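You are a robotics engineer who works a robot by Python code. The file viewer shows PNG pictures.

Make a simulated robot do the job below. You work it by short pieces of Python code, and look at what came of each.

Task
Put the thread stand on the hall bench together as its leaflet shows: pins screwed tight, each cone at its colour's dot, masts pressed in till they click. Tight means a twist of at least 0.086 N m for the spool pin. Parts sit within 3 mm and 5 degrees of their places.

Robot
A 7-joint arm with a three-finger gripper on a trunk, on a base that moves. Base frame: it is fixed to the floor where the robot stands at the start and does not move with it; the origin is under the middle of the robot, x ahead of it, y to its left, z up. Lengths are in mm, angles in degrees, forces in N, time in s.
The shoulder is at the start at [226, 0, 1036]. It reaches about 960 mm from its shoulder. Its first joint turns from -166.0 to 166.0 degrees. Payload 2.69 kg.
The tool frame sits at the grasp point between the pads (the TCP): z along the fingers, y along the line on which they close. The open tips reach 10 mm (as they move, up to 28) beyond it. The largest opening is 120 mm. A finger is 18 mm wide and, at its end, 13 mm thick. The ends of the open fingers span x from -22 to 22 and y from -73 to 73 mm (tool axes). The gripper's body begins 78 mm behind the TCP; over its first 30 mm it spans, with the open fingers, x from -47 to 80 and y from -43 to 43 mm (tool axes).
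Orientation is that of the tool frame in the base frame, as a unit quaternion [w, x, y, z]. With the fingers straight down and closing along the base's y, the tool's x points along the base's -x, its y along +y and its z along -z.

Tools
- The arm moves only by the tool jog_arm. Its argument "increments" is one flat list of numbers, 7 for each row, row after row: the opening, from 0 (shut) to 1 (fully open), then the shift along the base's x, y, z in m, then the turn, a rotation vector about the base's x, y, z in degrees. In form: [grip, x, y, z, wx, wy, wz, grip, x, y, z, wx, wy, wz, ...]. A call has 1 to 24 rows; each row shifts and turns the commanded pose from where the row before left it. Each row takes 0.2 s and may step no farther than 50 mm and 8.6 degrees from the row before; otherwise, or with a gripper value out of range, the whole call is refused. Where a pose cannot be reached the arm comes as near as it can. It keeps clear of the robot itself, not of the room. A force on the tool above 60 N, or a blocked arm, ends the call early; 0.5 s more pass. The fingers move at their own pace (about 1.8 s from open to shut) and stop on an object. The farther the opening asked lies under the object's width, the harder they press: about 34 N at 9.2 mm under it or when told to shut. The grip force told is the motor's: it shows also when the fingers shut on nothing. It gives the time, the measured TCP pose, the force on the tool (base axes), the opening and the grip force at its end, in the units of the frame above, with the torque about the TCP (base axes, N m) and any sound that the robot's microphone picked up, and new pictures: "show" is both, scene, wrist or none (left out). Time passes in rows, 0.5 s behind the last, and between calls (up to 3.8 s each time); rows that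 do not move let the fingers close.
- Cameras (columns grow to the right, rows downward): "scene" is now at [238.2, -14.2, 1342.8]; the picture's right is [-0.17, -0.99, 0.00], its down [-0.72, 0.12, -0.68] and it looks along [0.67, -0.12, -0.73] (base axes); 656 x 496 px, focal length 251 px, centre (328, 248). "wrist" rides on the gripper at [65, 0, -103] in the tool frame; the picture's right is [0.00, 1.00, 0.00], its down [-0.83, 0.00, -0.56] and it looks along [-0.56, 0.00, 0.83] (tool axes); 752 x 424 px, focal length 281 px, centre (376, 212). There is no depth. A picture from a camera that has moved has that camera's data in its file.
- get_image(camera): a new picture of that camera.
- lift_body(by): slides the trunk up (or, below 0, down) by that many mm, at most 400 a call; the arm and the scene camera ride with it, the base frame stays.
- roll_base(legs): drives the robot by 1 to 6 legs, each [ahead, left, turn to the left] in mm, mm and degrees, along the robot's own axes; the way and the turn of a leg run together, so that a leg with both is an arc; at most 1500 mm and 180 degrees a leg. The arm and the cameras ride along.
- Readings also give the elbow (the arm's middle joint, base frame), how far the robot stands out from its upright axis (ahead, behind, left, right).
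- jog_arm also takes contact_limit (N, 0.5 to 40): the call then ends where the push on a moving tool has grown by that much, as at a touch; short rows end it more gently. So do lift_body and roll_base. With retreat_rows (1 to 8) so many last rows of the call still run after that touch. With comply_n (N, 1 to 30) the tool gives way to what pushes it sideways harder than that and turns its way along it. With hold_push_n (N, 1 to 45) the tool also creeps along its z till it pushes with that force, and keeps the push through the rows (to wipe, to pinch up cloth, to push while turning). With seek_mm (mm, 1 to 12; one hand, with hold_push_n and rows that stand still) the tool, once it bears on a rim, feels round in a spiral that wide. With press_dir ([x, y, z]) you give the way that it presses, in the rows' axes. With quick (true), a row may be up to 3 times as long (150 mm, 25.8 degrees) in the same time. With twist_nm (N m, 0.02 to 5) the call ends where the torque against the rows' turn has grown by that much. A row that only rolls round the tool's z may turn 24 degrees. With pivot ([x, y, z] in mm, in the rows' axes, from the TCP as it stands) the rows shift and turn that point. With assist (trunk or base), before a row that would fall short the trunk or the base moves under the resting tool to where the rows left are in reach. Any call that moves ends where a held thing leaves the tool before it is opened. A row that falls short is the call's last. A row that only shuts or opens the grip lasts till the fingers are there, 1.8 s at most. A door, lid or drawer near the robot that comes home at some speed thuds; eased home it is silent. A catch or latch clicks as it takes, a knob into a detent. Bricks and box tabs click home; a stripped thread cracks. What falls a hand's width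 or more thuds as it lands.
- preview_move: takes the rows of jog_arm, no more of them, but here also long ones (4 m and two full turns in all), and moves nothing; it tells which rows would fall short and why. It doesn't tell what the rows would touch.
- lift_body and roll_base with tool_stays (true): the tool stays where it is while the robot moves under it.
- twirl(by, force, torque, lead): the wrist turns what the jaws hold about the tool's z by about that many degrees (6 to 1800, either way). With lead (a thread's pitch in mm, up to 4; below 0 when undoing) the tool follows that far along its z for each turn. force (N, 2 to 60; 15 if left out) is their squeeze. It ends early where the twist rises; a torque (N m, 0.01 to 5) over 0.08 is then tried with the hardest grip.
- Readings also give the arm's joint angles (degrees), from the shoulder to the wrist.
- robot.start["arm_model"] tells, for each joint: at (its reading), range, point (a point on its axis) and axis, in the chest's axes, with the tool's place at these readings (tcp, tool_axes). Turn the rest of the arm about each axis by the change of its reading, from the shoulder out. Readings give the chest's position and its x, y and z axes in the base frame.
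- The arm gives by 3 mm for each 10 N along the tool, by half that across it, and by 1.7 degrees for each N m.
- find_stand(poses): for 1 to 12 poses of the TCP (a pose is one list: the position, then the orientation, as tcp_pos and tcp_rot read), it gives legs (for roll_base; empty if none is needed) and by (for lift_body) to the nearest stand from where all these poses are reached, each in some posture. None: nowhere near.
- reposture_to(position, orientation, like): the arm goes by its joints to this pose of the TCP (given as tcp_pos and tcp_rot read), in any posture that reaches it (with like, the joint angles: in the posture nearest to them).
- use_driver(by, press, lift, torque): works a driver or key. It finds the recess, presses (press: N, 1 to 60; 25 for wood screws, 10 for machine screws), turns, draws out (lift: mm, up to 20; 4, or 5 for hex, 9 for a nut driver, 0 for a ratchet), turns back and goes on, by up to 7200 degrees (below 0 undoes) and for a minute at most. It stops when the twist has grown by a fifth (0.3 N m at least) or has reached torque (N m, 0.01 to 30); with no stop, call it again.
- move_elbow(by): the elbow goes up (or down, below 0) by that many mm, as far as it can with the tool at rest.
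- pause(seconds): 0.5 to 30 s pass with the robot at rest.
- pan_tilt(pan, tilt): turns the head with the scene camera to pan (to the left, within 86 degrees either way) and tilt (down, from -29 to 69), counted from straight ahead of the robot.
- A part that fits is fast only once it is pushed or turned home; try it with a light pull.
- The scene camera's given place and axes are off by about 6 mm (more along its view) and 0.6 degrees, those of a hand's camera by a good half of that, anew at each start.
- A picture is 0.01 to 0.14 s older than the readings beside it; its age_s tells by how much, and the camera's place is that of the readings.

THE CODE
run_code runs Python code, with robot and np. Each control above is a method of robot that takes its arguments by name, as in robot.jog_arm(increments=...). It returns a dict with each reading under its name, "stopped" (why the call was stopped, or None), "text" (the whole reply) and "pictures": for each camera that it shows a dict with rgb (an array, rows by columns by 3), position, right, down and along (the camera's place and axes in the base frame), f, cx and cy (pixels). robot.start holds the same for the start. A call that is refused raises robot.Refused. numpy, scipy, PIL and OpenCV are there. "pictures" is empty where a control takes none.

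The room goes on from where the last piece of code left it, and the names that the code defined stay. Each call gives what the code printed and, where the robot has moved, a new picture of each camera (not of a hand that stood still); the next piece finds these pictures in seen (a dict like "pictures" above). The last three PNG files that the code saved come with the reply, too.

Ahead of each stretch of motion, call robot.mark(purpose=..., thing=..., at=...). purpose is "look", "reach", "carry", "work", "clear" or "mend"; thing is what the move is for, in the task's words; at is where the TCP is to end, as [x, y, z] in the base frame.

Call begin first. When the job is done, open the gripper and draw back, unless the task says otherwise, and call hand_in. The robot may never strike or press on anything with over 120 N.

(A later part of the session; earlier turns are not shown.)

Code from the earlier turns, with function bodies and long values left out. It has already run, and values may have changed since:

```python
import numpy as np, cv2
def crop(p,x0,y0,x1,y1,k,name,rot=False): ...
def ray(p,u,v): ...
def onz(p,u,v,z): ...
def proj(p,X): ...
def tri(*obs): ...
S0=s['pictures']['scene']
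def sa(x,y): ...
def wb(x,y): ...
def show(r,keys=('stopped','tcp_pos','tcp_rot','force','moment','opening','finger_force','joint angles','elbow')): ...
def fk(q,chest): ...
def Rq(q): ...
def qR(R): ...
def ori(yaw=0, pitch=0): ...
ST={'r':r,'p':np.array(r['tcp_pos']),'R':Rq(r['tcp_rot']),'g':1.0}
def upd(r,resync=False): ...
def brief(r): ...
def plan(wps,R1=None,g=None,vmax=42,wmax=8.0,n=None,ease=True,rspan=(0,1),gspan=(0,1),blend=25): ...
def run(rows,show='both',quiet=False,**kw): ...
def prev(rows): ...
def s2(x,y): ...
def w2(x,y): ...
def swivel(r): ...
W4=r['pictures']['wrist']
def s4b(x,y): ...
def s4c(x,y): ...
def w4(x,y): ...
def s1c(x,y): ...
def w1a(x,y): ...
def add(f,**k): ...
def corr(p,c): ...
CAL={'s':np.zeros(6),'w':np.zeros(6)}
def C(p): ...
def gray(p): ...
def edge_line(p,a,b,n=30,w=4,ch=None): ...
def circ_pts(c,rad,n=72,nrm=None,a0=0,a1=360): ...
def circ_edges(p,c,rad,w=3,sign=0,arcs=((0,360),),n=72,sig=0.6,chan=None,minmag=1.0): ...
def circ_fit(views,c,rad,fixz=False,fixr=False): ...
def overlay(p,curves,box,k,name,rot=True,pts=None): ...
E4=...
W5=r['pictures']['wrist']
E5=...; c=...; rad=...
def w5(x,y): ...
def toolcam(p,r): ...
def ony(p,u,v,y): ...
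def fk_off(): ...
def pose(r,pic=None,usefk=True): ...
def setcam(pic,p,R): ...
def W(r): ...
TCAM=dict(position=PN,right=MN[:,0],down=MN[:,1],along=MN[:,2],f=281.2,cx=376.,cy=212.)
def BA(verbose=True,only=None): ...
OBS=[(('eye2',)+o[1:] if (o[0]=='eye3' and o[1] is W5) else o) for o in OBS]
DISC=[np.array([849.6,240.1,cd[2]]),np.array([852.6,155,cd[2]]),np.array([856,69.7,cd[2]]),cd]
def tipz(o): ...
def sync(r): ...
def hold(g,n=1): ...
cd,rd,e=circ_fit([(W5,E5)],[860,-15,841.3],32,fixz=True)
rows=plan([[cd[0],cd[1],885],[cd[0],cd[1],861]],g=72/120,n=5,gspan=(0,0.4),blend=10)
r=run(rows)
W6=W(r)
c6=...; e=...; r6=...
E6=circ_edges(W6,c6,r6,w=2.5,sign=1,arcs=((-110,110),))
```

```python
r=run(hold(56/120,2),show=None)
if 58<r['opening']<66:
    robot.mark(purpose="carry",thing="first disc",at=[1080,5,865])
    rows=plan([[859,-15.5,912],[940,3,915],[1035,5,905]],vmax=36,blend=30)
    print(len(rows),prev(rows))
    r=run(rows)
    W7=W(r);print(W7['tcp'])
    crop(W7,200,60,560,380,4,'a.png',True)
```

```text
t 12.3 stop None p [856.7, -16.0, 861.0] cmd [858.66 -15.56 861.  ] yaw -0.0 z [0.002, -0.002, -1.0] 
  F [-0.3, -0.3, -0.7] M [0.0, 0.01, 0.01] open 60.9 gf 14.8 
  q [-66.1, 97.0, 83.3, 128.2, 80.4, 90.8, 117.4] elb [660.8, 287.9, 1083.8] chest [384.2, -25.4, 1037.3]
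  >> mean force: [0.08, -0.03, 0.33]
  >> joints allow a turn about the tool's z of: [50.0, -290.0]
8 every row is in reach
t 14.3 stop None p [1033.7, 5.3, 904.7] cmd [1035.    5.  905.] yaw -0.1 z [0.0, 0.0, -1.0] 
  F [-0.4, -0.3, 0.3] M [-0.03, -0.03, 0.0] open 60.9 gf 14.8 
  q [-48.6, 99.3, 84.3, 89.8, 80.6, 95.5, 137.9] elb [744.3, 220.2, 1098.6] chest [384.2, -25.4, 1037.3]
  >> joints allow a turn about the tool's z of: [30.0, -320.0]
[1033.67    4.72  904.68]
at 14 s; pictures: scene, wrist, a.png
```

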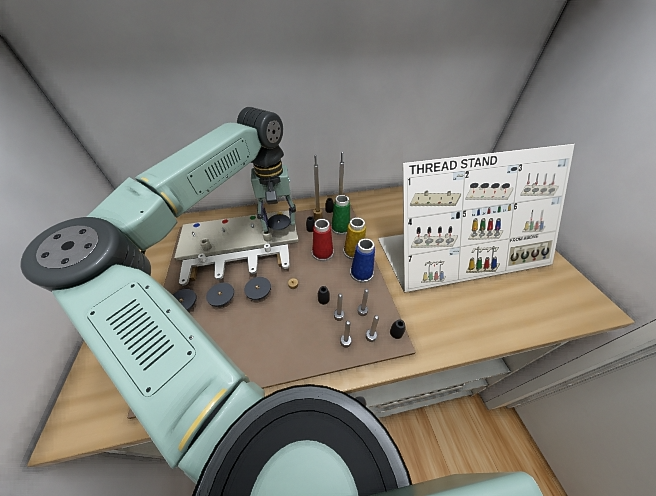

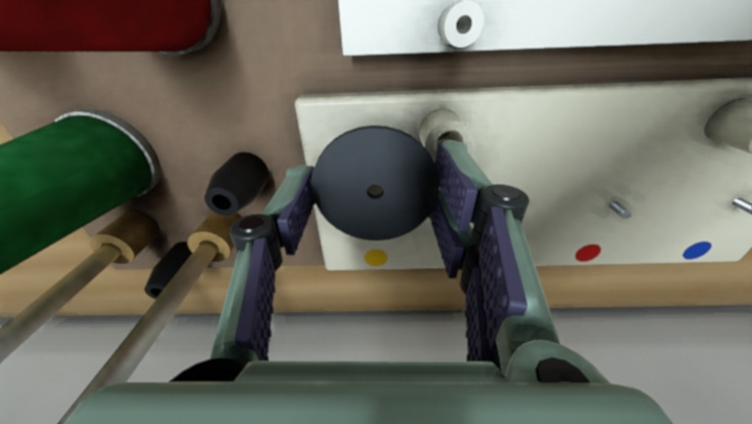

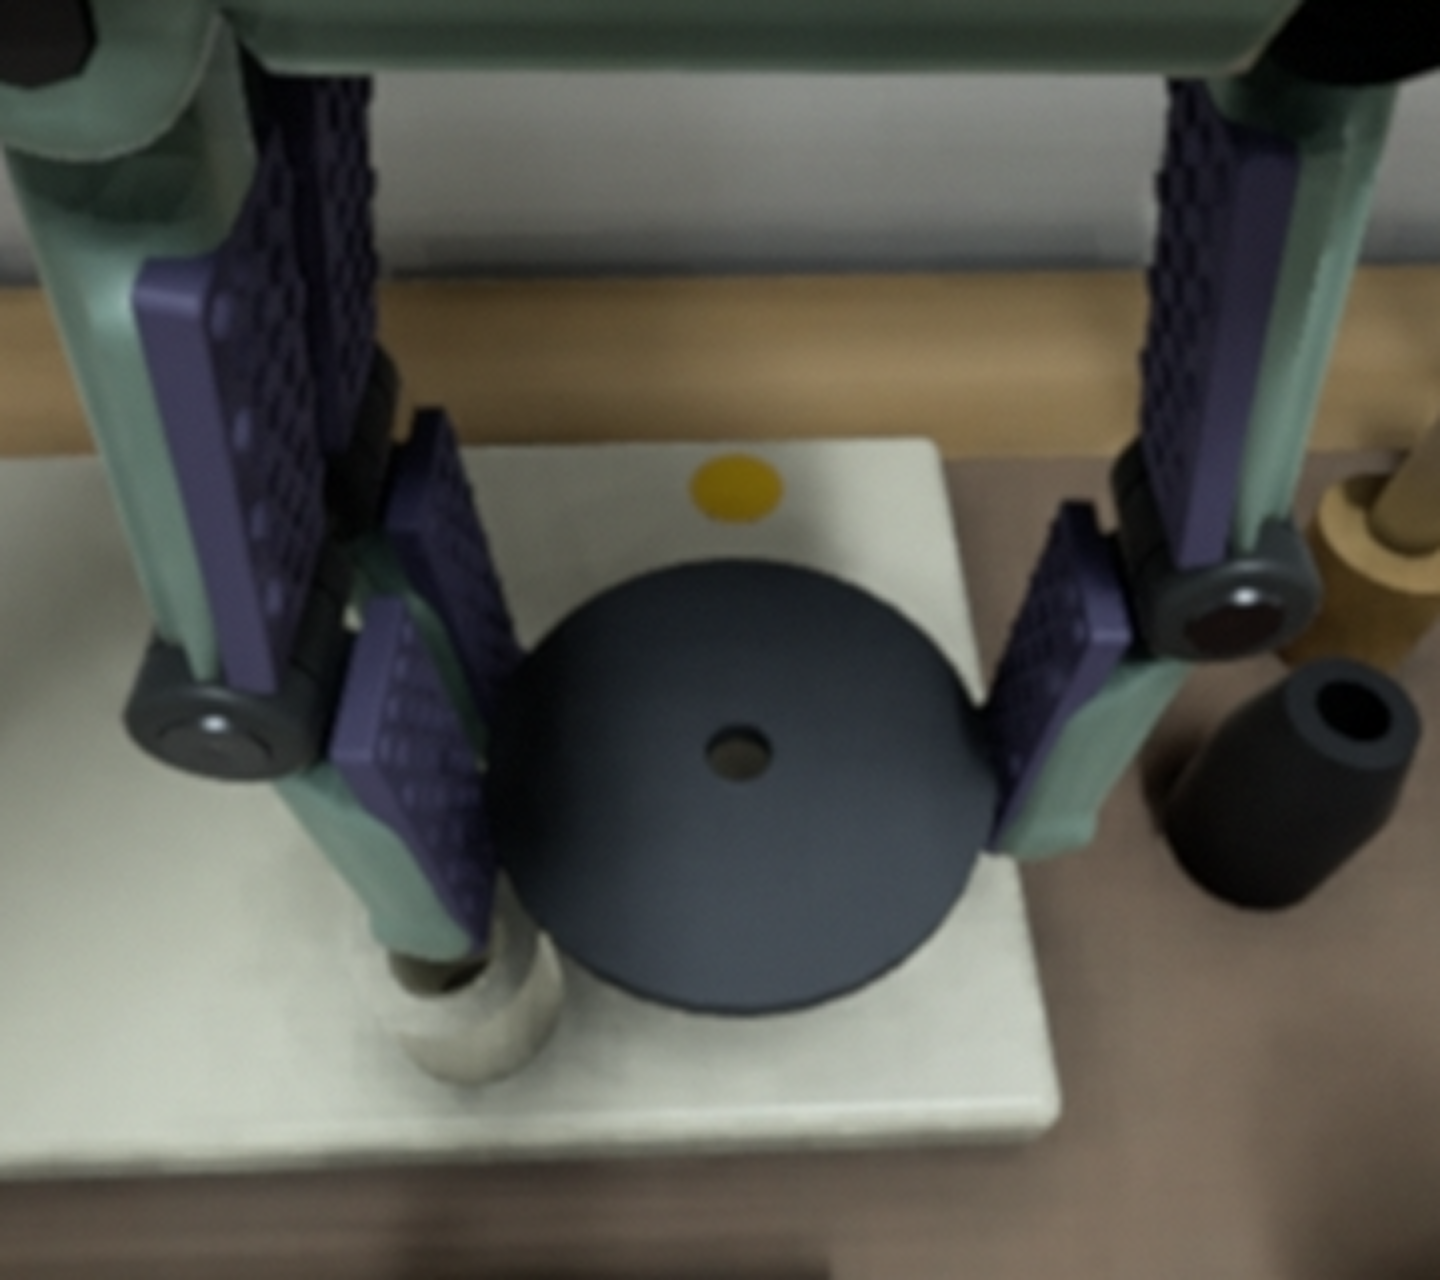

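```python
S7=r['pictures']['scene']
crop(W7,560,170,752,280,8,'a.png')
crop(W7,60,130,290,330,6,'b.png')
crop(W5,370,290,660,380,5,'c.png')
def blob(p,u,v,w,kind):
    x0,y0=int(u-w),int(v-w);im=p['rgb'][y0:y0+2*w,x0:x0+2*w].astype(float)
    bg=np.median(np.r_[im[0],im[-1],im[:,0],im[:,-1]],0);fg=im[w-1:w+1,w-1:w+1].mean((0,1))
    a=np.clip((im-bg)@(fg-bg)/((fg-bg)@(fg-bg)),0,1);a=np.clip((a-.3)/.4,0,1)
    from scipy.ndimage import label
    lb,n=label(a>0);a=a*(lb==lb[w,w])
    yy,xx=np.mgrid[:2*w,:2*w];return x0+.5+(a*xx).sum()/a.sum(),y0+.5+(a*yy).sum()/a.sum(),a.sum()
print(blob(W7,376,258,15,0),blob(W7,588,253,17,0),blob(W7,697,250,19,0),blob(W4,394,354,9,0),blob(W4,455,353,9,0),blob(W5,614,365,11,0))
```

```text
(np.float64(375.9949599928231), np.float64(257.6150779592741), np.float64(282.4647658011188)) (np.float64(587.9721435235064), np.float64(252.8698084904227), np.float64(299.6378073078239)) (np.float64(697.0545564492721), np.float64(250.46626051433753), np.float64(317.89167363220844)) (np.float64(393.9670009105203), np.float64(357.3899714378776), np.float64(111.72274671274005)) (np.float64(454.68912175464345), np.float64(353.1230168937901), np.float64(66.65547821649399)) (np.float64(613.9966807220102), np.float64(365.48568957968223), np.float64(97.07125833820723))
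at 14 s; pictures: a.png, b.png, c.png
```

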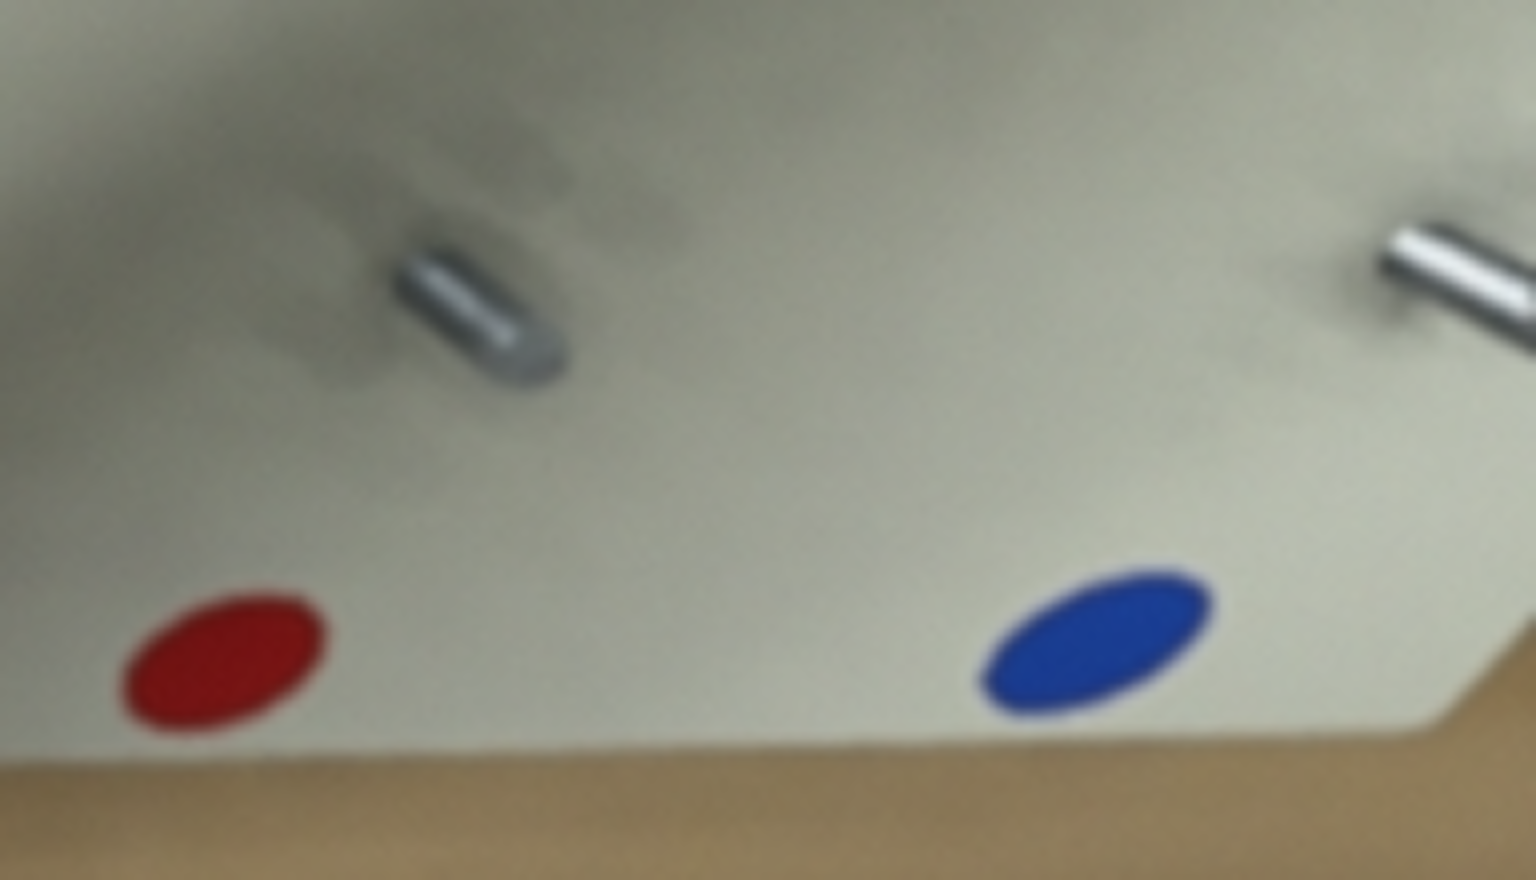

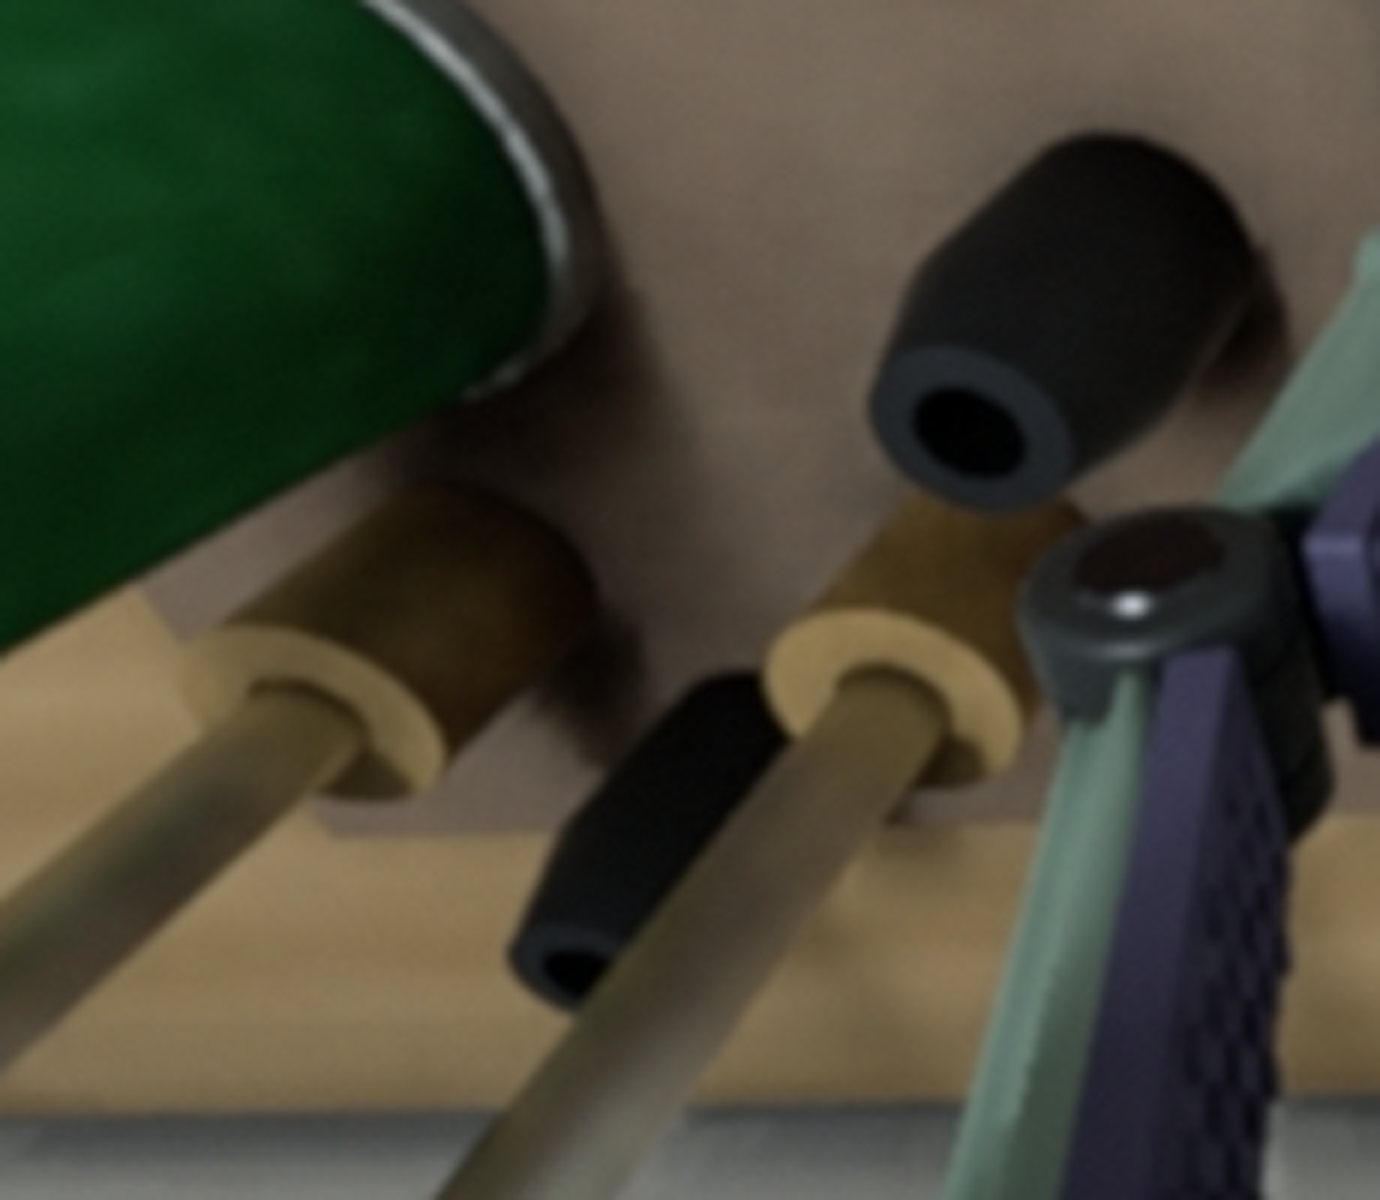

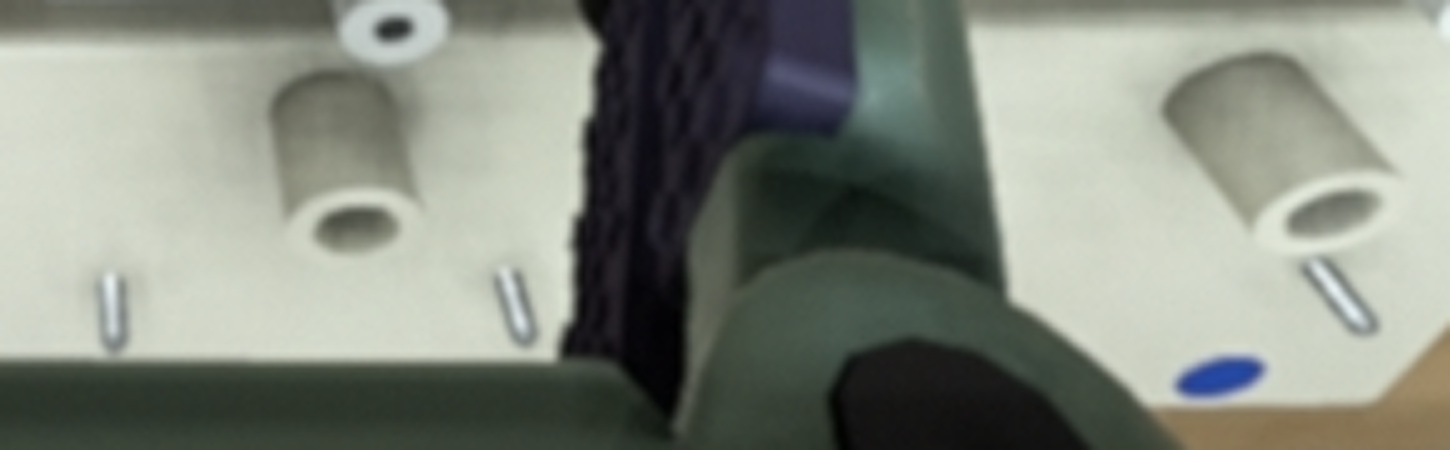

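```python
def cr(p,x0,y0,k): return lambda x,y:(p,x0+x/k,y0+y/k)
OBS=[o for o in OBS if not(o[0]=='sock1' and o[1] is W5)]
OBS+=[('dotY',W7,376,257.6,.2),('dotR',W7,588,252.9,.2),('dotB',W7,697.05,250.5,.2),('boss2',W7,464,24)]
add(cr(W7,560,170,8),sRb=(428,278),sRt=(535,358),sBb=(1420,253))
add(cr(W7,60,130,6),h3=(970,432),h4=(577,970),m1base=(893,697),m2base=(312,712))
add(cr(W5,370,290,5),sYb=(111,277),sYt=(115,346),sGb=(508,272),sGt=(526,341),sBb=(1316,265),sBt=(1367,328),sock1=(1334,211))
add(w4,sYb=(663,181),sYt=(662,140),sGb=(403,187),sGt=(394,146),sRb=(142,190),sRt=(123,150))
add(s1c,sBb=(249,298),sRb=(478,264),sGb=(704,232),sYb=(924,203))
add(cr(W6,0,0,1),eye4=(399,277.5),eye2=(689,271),h1=(157.5,85.5),peg3=(555,190),peg2=(741,184),boss2=(464,355),boss1=(729,355))
P=BA()
def tcam(): return corr(TCAM,CAL['w'])
print('hole in tool frame for z=19.5..21.5',[onz(tcam(),*w4(739,753)[1:],z) for z in(19.5,20.5,21.5)])
```

```text
scene [ 3.17 -1.83 -1.91 -0.22 -0.09  0.15] [1.45 1.46 1.15 0.13 0.12 0.1 ]
wrist [ 0.79 -3.48 -1.4  -0.3  -0.01 -0.19] [0.26 0.45 0.61 0.1  0.09 0.08] tips [ 9.66 23.01]
rms 0.6361905734590271 cam in tool [  68.67    0.79 -102.23]
blu [ 864.84 -191.09  935.41] [0.96 0.4  1.1 ]
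boss1 [959.18 204.1  867.84] [1.01 1.14 1.13]
boss2 [966.19  41.62 866.05] [0.53 0.36 0.98]
dotB [1109.56  250.68  844.02] [1.08 1.12 1.23]
dotG [1113.82   86.68  845.04] [2.39 0.92 1.74]
dotR [1112.82  169.09  843.71] [1.24 1.1  1.43]
dotY [1118.88    5.49  843.72] [1.22 0.44 1.36]
eye1 [901.46 243.71 849.92] [1.35 1.14 1.5 ]
eye2 [905.08 161.63 849.98] [0.67 0.83 1.06]
eye3 [908.27  80.31 849.86] [1.62 0.93 2.05]
eye4 [911.49  -1.54 849.78] [0.99 0.34 1.33]
grn [1038.04 -173.11  935.59] [5.39 1.67 3.82]
h1 [805.77 -82.63 869.46] [0.37 0.36 0.92]
h2 [ 699.37 -223.08  868.92] [0.59 0.43 1.24]
h3 [1051.56  -83.28  869.8 ] [0.87 0.57 1.21]
h4 [1129.07 -154.71  870.03] [1.54 1.27 1.55]
m1base [1097.1  -112.6   855.87] [0.98 0.63 1.24]
m1sh [1091.72 -111.55 1011.2 ] [9.24 1.39 4.68]
m1top [1097.13 -111.3  1037.21] [9.74 1.44 4.53]
m2sh [1094.5  -180.48 1009.97] [9.39 2.25 4.77]
m2top [1110.68 -183.98 1032.13] [10.1   2.38  4.69]
matR [ 652.98 -248.02  823.28] [0.56 0.48 1.11]
peg1 [848.69 238.95 846.88] [0.68 0.98 1.2 ]
peg2 [851.37 154.05 847.71] [0.5  0.68 1.02]
peg3 [854.9   69.35 847.34] [0.59 0.61 1.21]
peg4 [859.22 -15.35 845.47] [0.65 0.33 1.27]
pinA [ 756.29 -110.24  915.48] [0.37 0.36 0.88]
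pinB [ 757.82 -164.49  916.41] [0.39 0.43 0.89]
pinC [ 697.21 -111.8   915.57] [0.62 0.46 1.46]
pinD [ 699.51 -166.69  913.67] [0.77 0.43 1.85]
red [ 950.24 -103.77  934.82] [0.96 0.42 1.  ]
sBb [1065.32  249.3   844.13] [0.95 1.12 1.21]
sGb [1073.71   86.59  841.42] [3.36 1.21 2.31]
sGt [1065.69   83.41  860.19] [7.98 2.78 4.61]
sRb [1068.95  168.11  843.2 ] [0.97 0.93 1.27]
sRt [1068.1   167.13  856.66] [1.   1.01 1.28]
sYb [1076.73    3.67  841.43] [5.   0.57 3.28]
sYt [1076.87    3.66  855.71] [10.89  0.85  6.18]
sock1 [1009.89  205.71  867.83] [1.14 1.07 1.17]
sock2 [1017.64   42.44  867.49] [2.03 0.68 1.59]
yel [ 939.81 -189.88  935.2 ] [1.19 0.46 1.15]
out boss1 376.0 [ 798.23  -14.14 1007.74] [-0.39  3.23]
out boss2 376.0 [792.22 -15.85 963.66] [-0.05  3.3 ]
hole in tool frame for z=19.5..21.5 [array([-1.56,  0.35, 19.5 ]), array([-2.14,  0.35, 20.5 ]), array([-2.72,  0.34, 21.5 ])]
at 14 s; pictures: none, as the robot has not moved
```

```python
dv=(P['dotB']-P['dotY'])/3;dv[2]=0;ey=dv/np.linalg.norm(dv);ex=np.array([ey[1],-ey[0],0])
ZP=843.4
STUD=[P['dotY']+dv*i-44*ex for i in range(4)]
for q in STUD:q[2]=ZP
print(STUD,np.linalg.norm(dv))
ST['p']=W7['tcp'].copy();ST['R']=ori(0)
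t=STUD[0]+[-1.4,-0.35,0]
r=run(plan([[t[0],t[1],897],[t[0],t[1],884]],n=5,blend=12))
W8=W(r);print(W8['tcp'],t)
crop(W8,280,100,480,300,6,'a.png',True)
```

```text
[array([1074.91,    3.82,  843.4 ]), array([1071.8 ,   85.55,  843.4 ]), array([1068.7 ,  167.28,  843.4 ]), array([1065.59,  249.01,  843.4 ])] 81.78717334202767
t 15.6 stop None p [1073.8, 1.0, 884.1] cmd [1073.51    3.47  884.  ] yaw -0.1 z [0.002, -0.0, -1.0] 
  F [-0.1, 0.2, 0.5] M [-0.06, -0.03, -0.01] open 60.9 gf 15.0 
  q [-43.2, 97.7, 86.8, 80.4, 82.9, 94.3, 142.4] elb [766.4, 193.3, 1087.6] chest [384.2, -25.3, 1037.3]
  >> joints allow a turn about the tool's z of: [30.0, -320.0]
[1073.88    2.31  883.93] [1073.51    3.47  843.4 ]
at 16 s; pictures: scene, wrist, a.png
```

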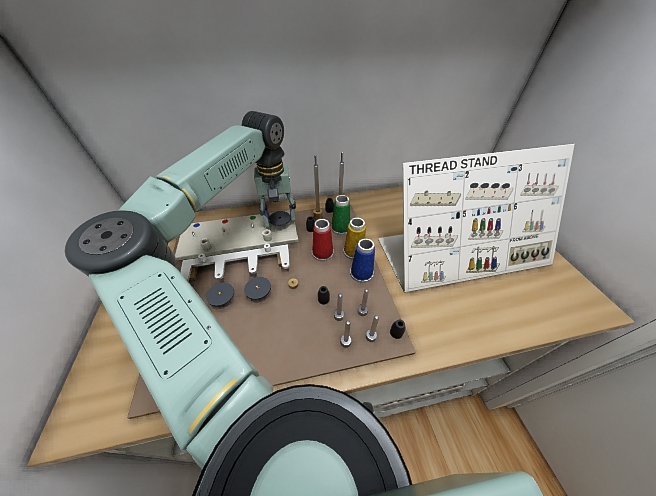

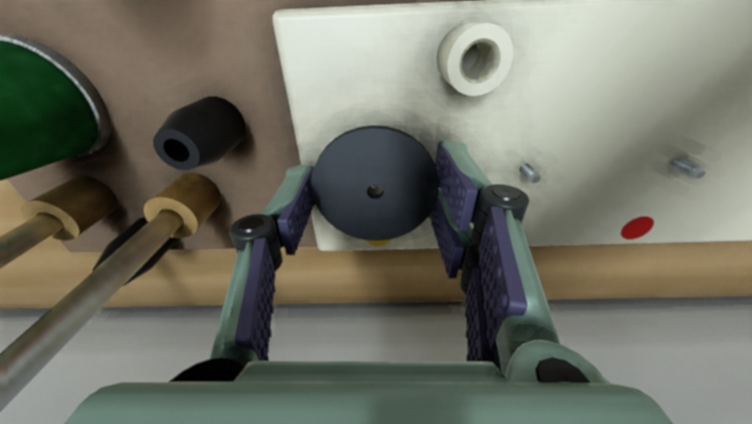

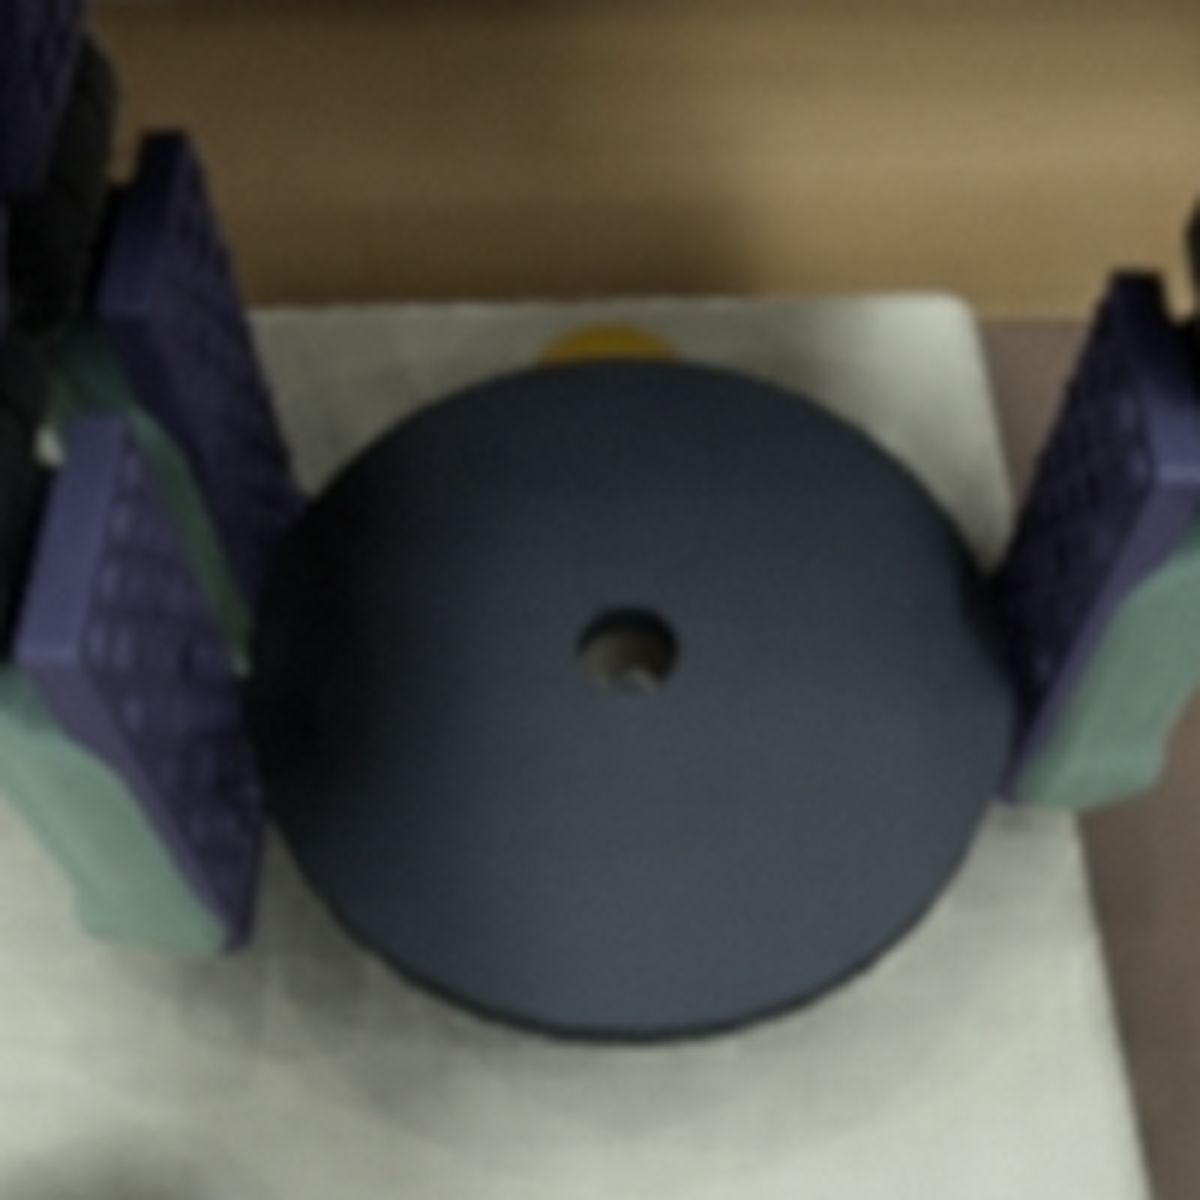

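```python
crop(W8,420,10,720,250,5,'a.png')
overlay(W8,[circ_pts(q,2.7,16) for q in STUD[:3]]+[circ_pts(q+[0,0,13.5],2.0,16) for q in STUD[:3]]+[circ_pts(P['sock2'],6.5,24),circ_pts(P['sock2'],12,36),circ_pts(P['dotR'],7,24)],(350,10,720,250),4,'b.png',rot=False)
print(blob(W8,637,228,22,0))
```

```text
(np.float64(637.2078834536348), np.float64(227.8536436751067), np.float64(492.10616475969584))
at 16 s; pictures: a.png, b.png
```

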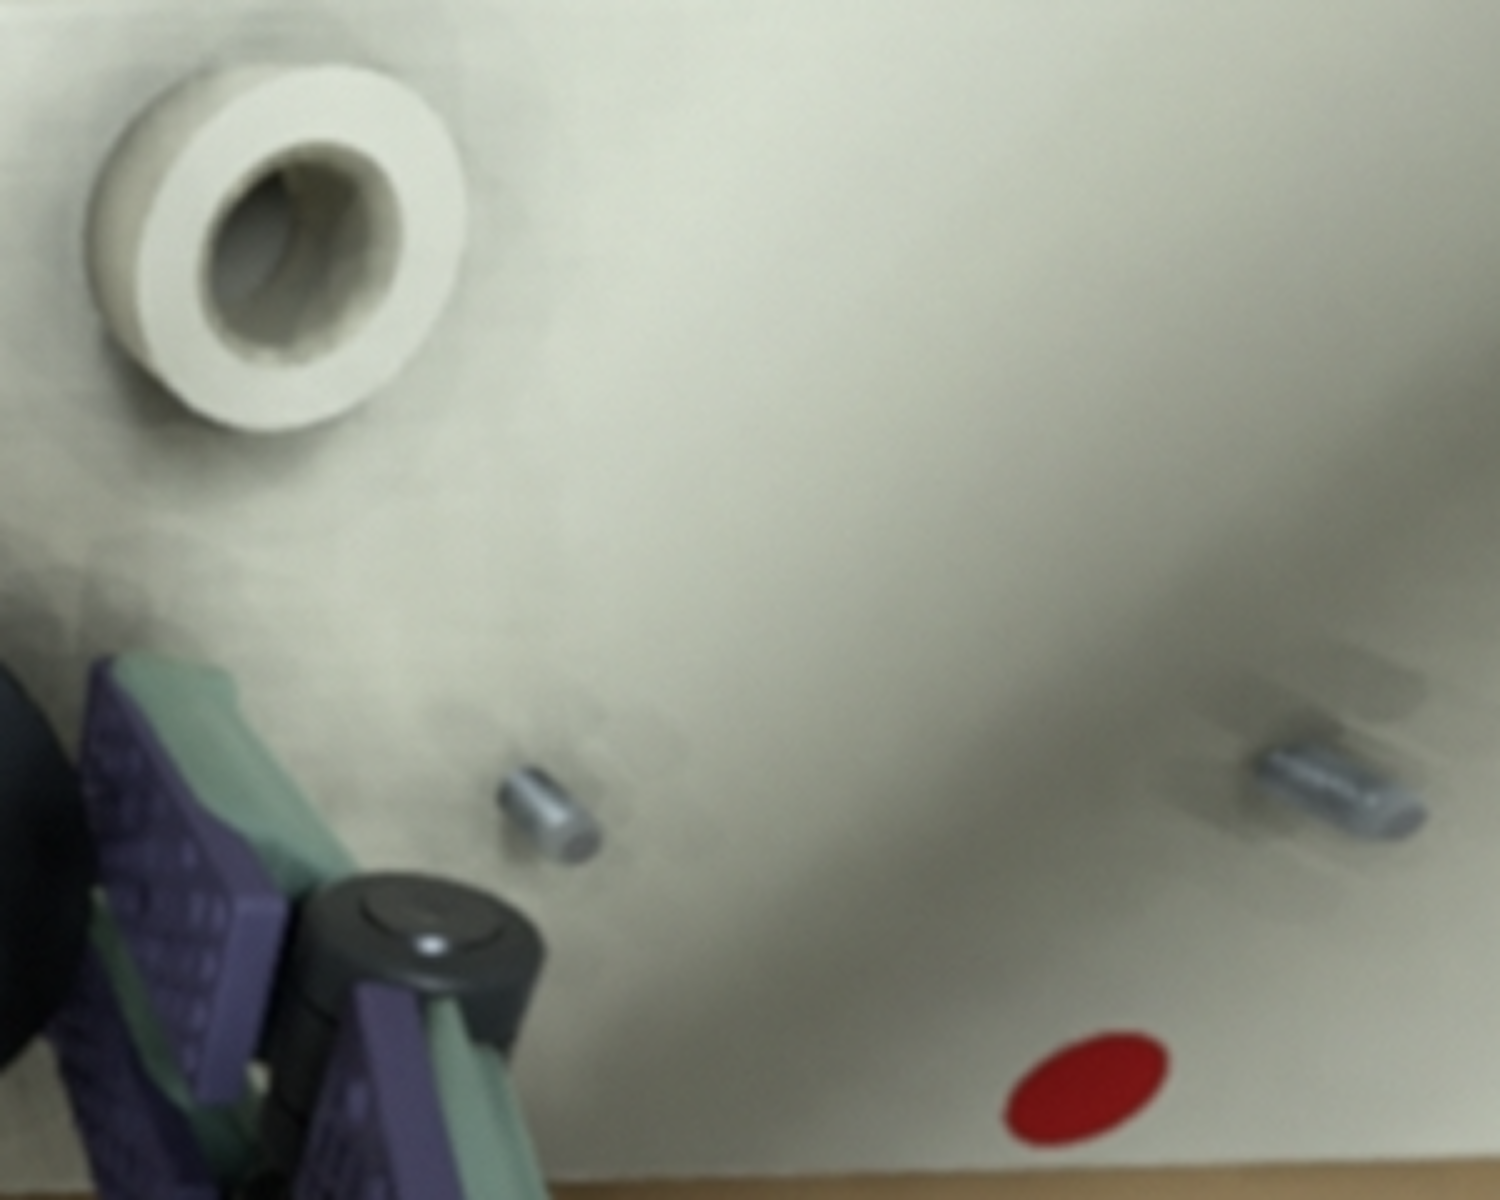

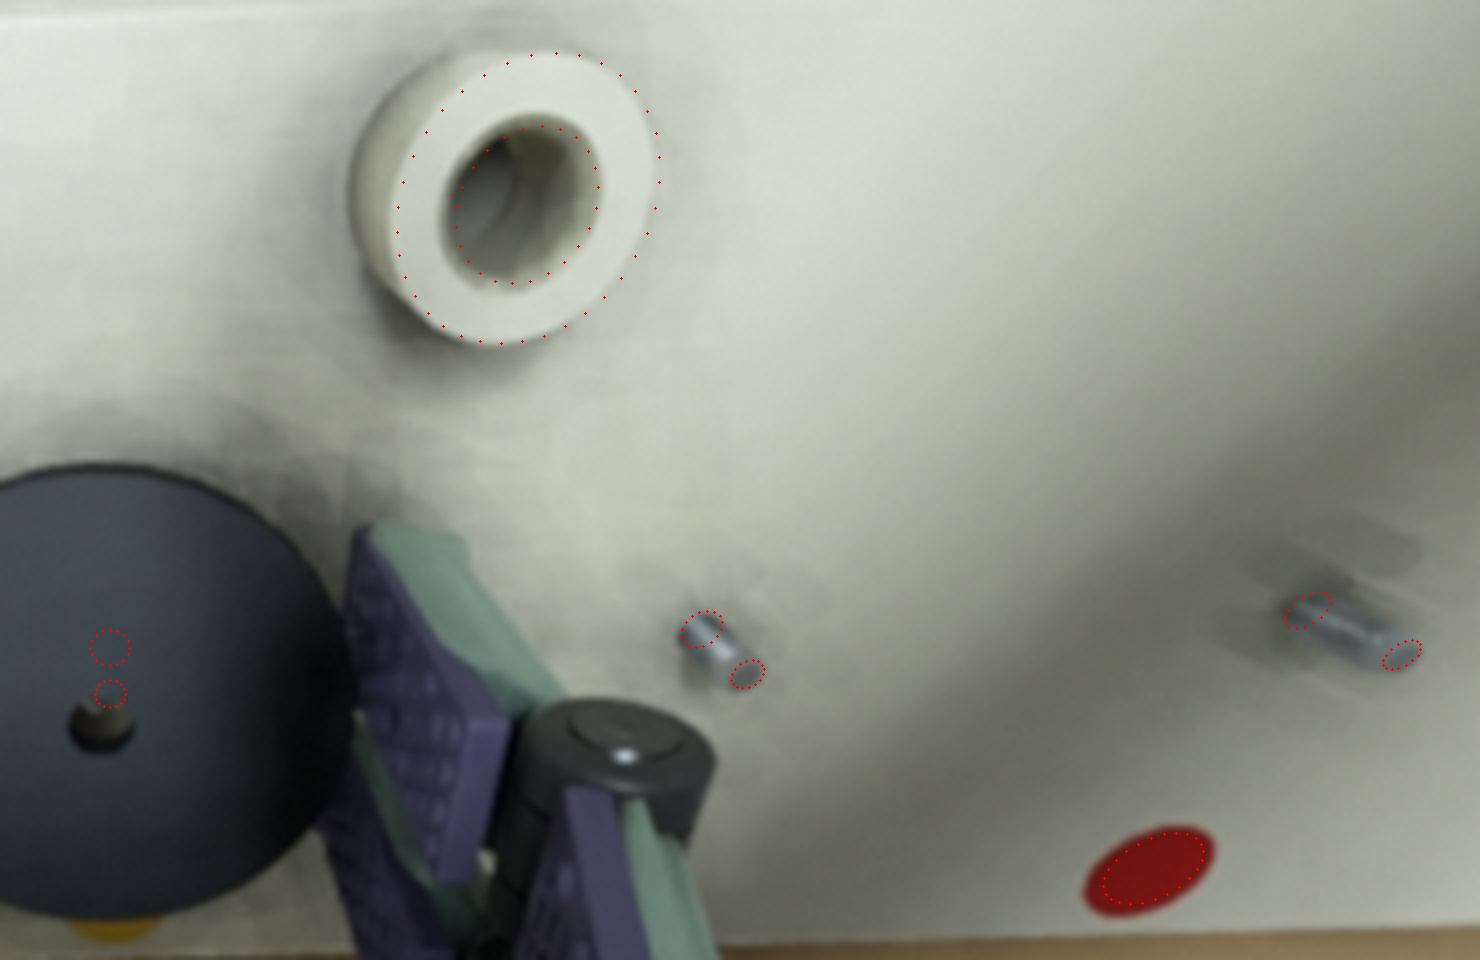

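```python
ST['p']=W8['tcp'].copy()
p=ST['p']
rows=plan([[p[0]-0.3,p[1]+0.7,882],[p[0]-0.3,p[1]+0.7,870]],n=4,ease=False,blend=1)
r=run(rows,contact_limit=3)
W9=W(r);print(W9['tcp'])
crop(W9,280,100,480,300,6,'a.png',True)
```

```text
t 17.1 stop stopped in row 4: the force on the tool changed by as much as was asked; the commanded pose now lies on the row's line, as far along as the tool got p [1073.9, 3.5, 873.8] cmd [1073.9    3.5  873.8] yaw -0.1 z [0.002, -0.0, -1.0] 
  F [0.0, 0.0, 0.8] M [0.03, 0.02, 0.01] open 60.9 gf 15.2 
  q [-43.4, 96.9, 87.4, 80.7, 83.5, 93.5, 142.4] elb [767.8, 193.2, 1080.9] chest [384.1, -25.4, 1037.2]
  >> joints allow a turn about the tool's z of: [30.0, -320.0]
  >> stopped in row 4: the force on the tool changed by as much as was asked; the commanded pose now lies on the row's line, as far along as the tool got
[1074.02    3.92  873.14]
at 17 s; pictures: scene, wrist, a.png
```

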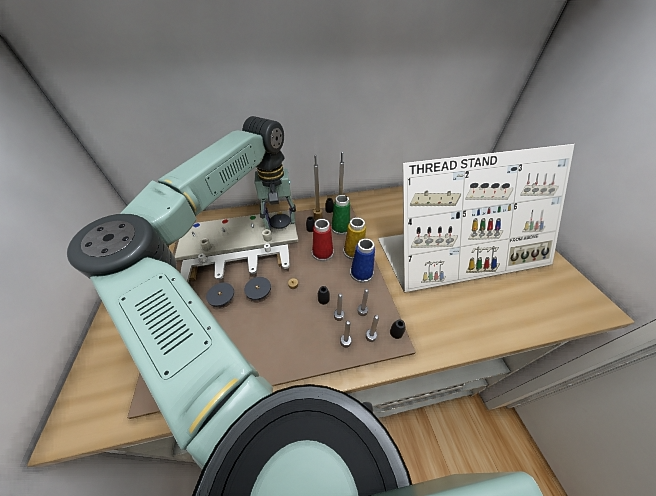

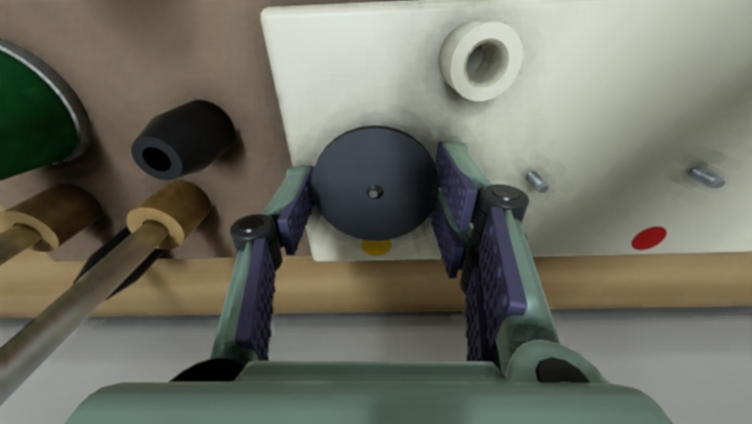

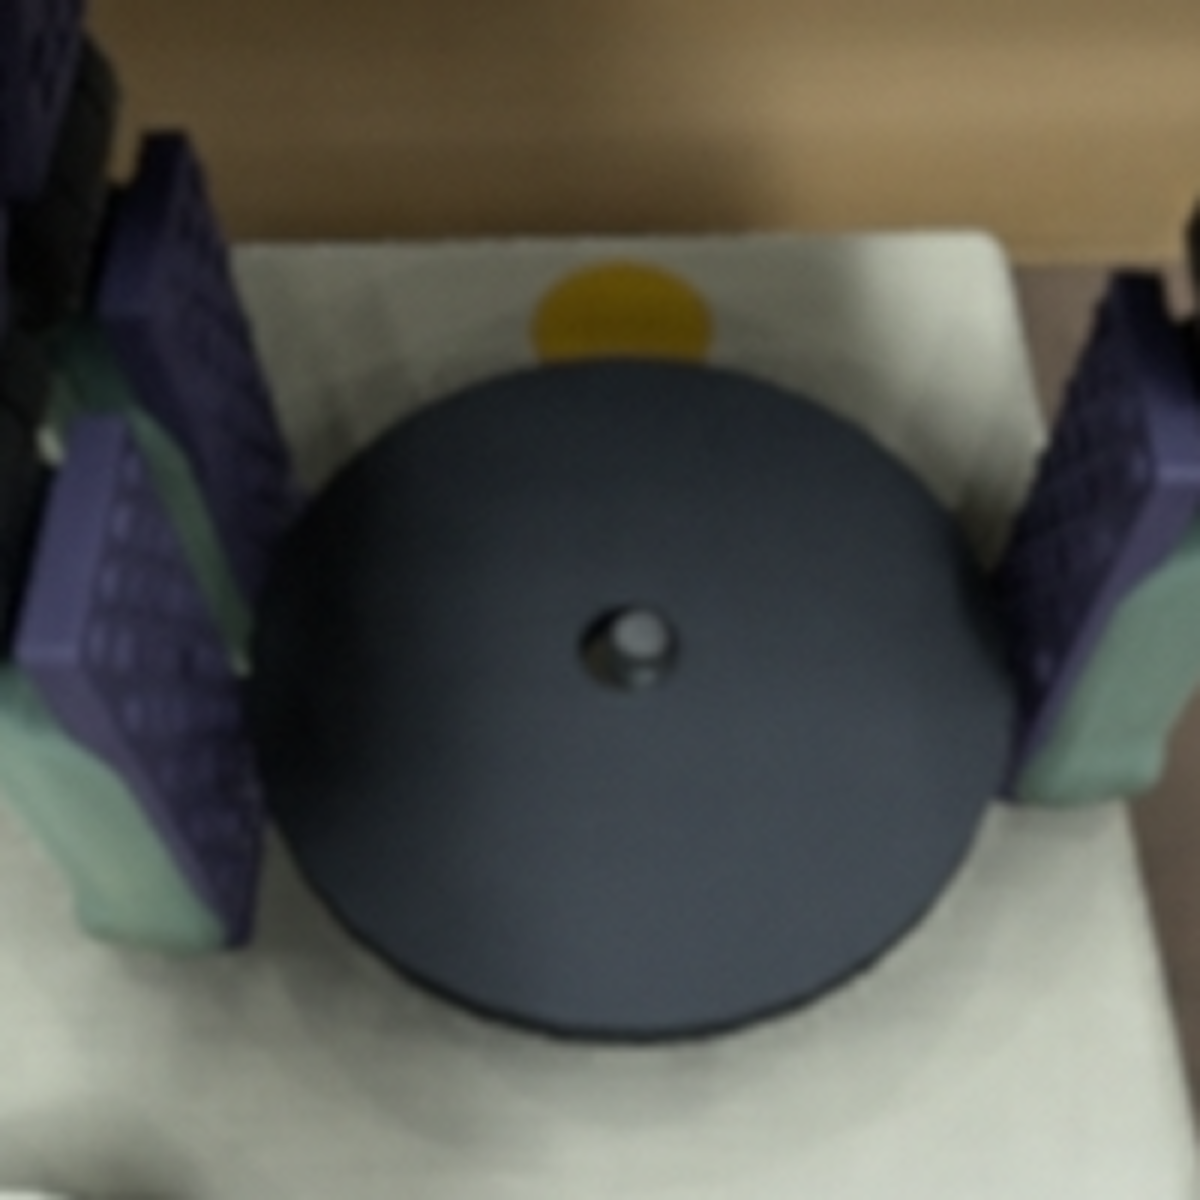

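```python
ST['p']=W9['tcp'].copy();ST['R']=ori(0);p=ST['p']
rows=np.array([[ST['g'],0,-0.0007,-0.001,0,0,0],[ST['g'],0,0,-0.0015,0,0,0],[ST['g'],0,0,-0.001,0,0,0]])
r=run(rows,contact_limit=5)
W10=W(r);print(W10['tcp'])
crop(W10,280,100,480,300,6,'a.png',True)
```

```text
t 18.6 stop stopped in row 3: the force on the tool changed by as much as was asked; the commanded pose now lies on the row's line, as far along as the tool got p [1073.8, 3.1, 873.8] cmd [1073.8    3.1  873.8] yaw -0.1 z [0.002, -0.0, -1.0] 
  F [-0.2, -0.6, 0.0] M [0.0, -0.02, 0.01] open 60.9 gf 14.6 
  q [-43.4, 96.9, 87.4, 80.7, 83.5, 93.5, 142.4] elb [767.8, 193.2, 1080.9] chest [384.1, -25.4, 1037.2]
  >> joints allow a turn about the tool's z of: [30.0, -320.0]
  >> stopped in row 3: the force on the tool changed by as much as was asked; the commanded pose now lies on the row's line, as far along as the tool got
[1074.01    3.68  873.17]
at 19 s; pictures: scene, wrist, a.png
```

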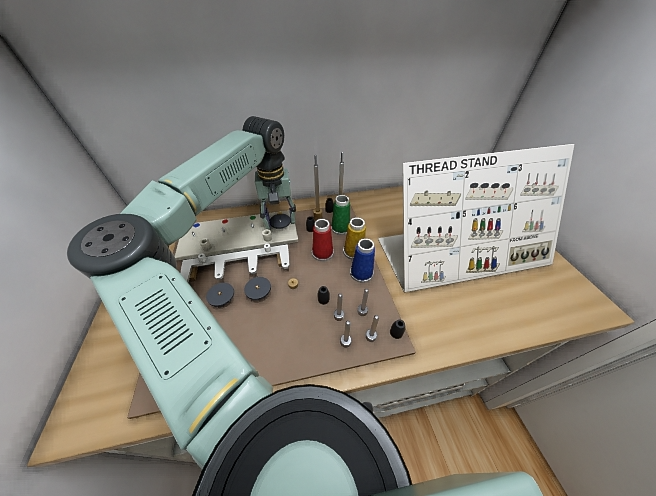

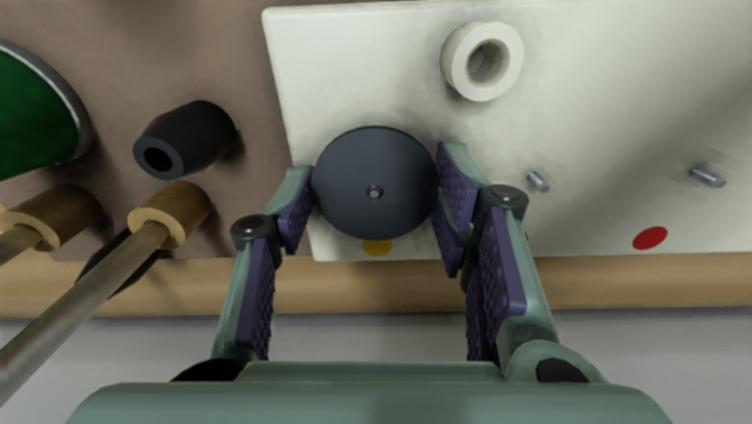

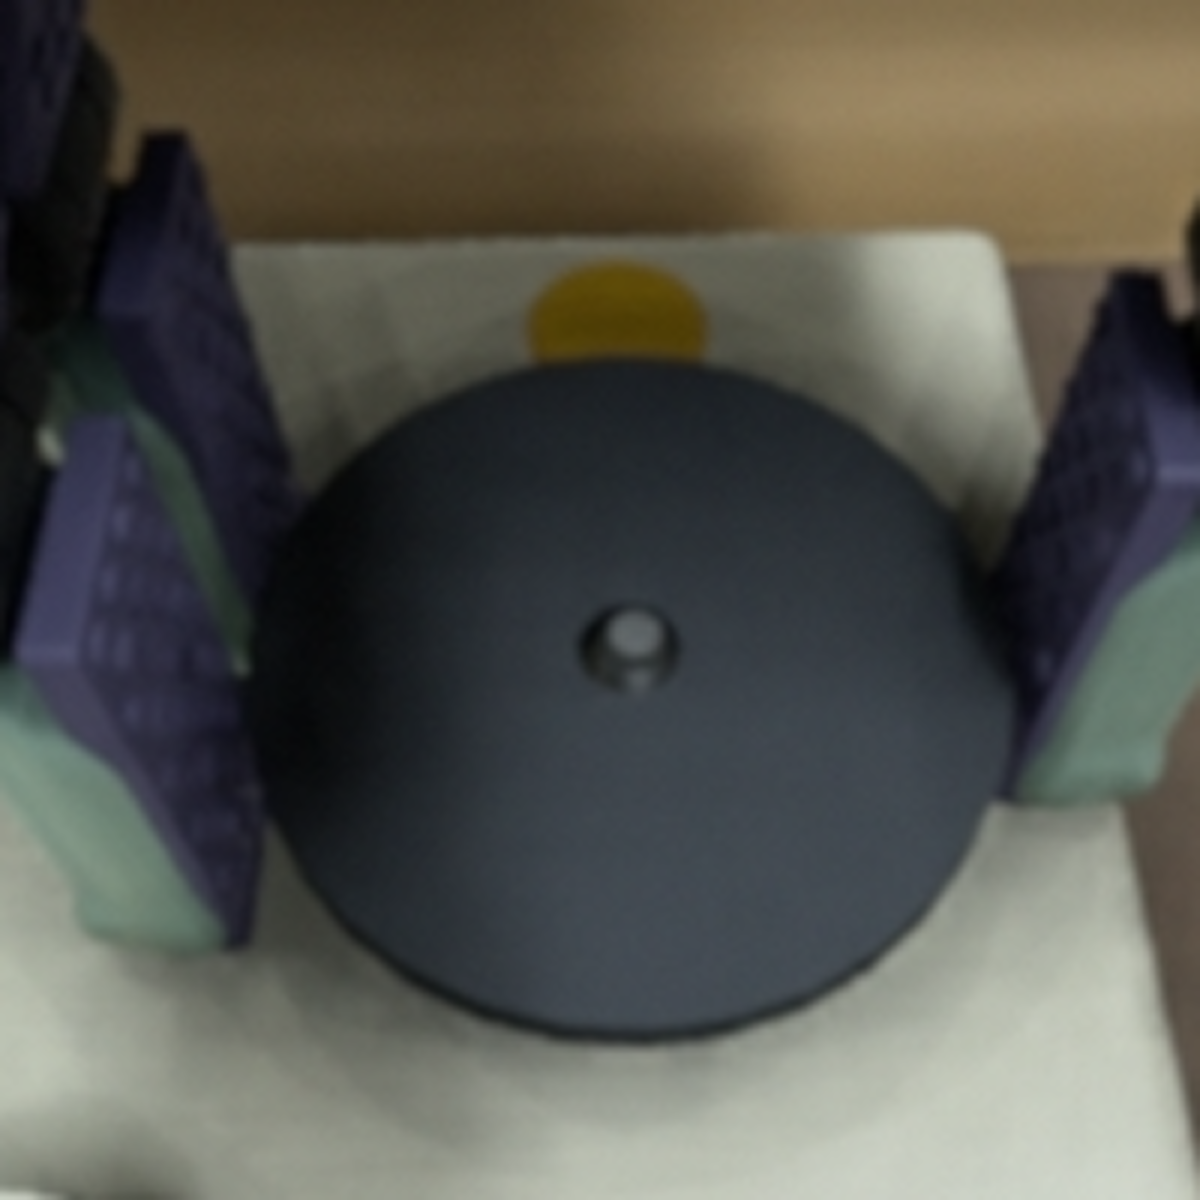

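```python
robot.mark(purpose="clear",thing="first disc",at=[1074,3.5,905])
ST['p']=W10['tcp'].copy();ST['R']=ori(0)
r=run(hold(72/120,1))
W11=W(r);print(W11['tcp'])
crop(W11,280,100,480,300,6,'a.png',True)
```

```text
t 19.3 stop None p [1073.8, 3.2, 873.7] cmd [1074.01    3.68  873.17] yaw -0.1 z [0.002, -0.0, -1.0] 
  F [0.3, -0.4, 0.1] M [0.02, 0.0, 0.02] open 72.0 gf 0.1 
  q [-43.4, 96.9, 87.4, 80.7, 83.5, 93.5, 142.4] elb [767.8, 193.2, 1080.9] chest [384.2, -25.4, 1037.3]
  >> mean force: [0.31, 0.07, -0.02]
  >> joints allow a turn about the tool's z of: [30.0, -320.0]
[1074.01    3.7   873.16]
at 19 s; pictures: scene, wrist, a.png
```

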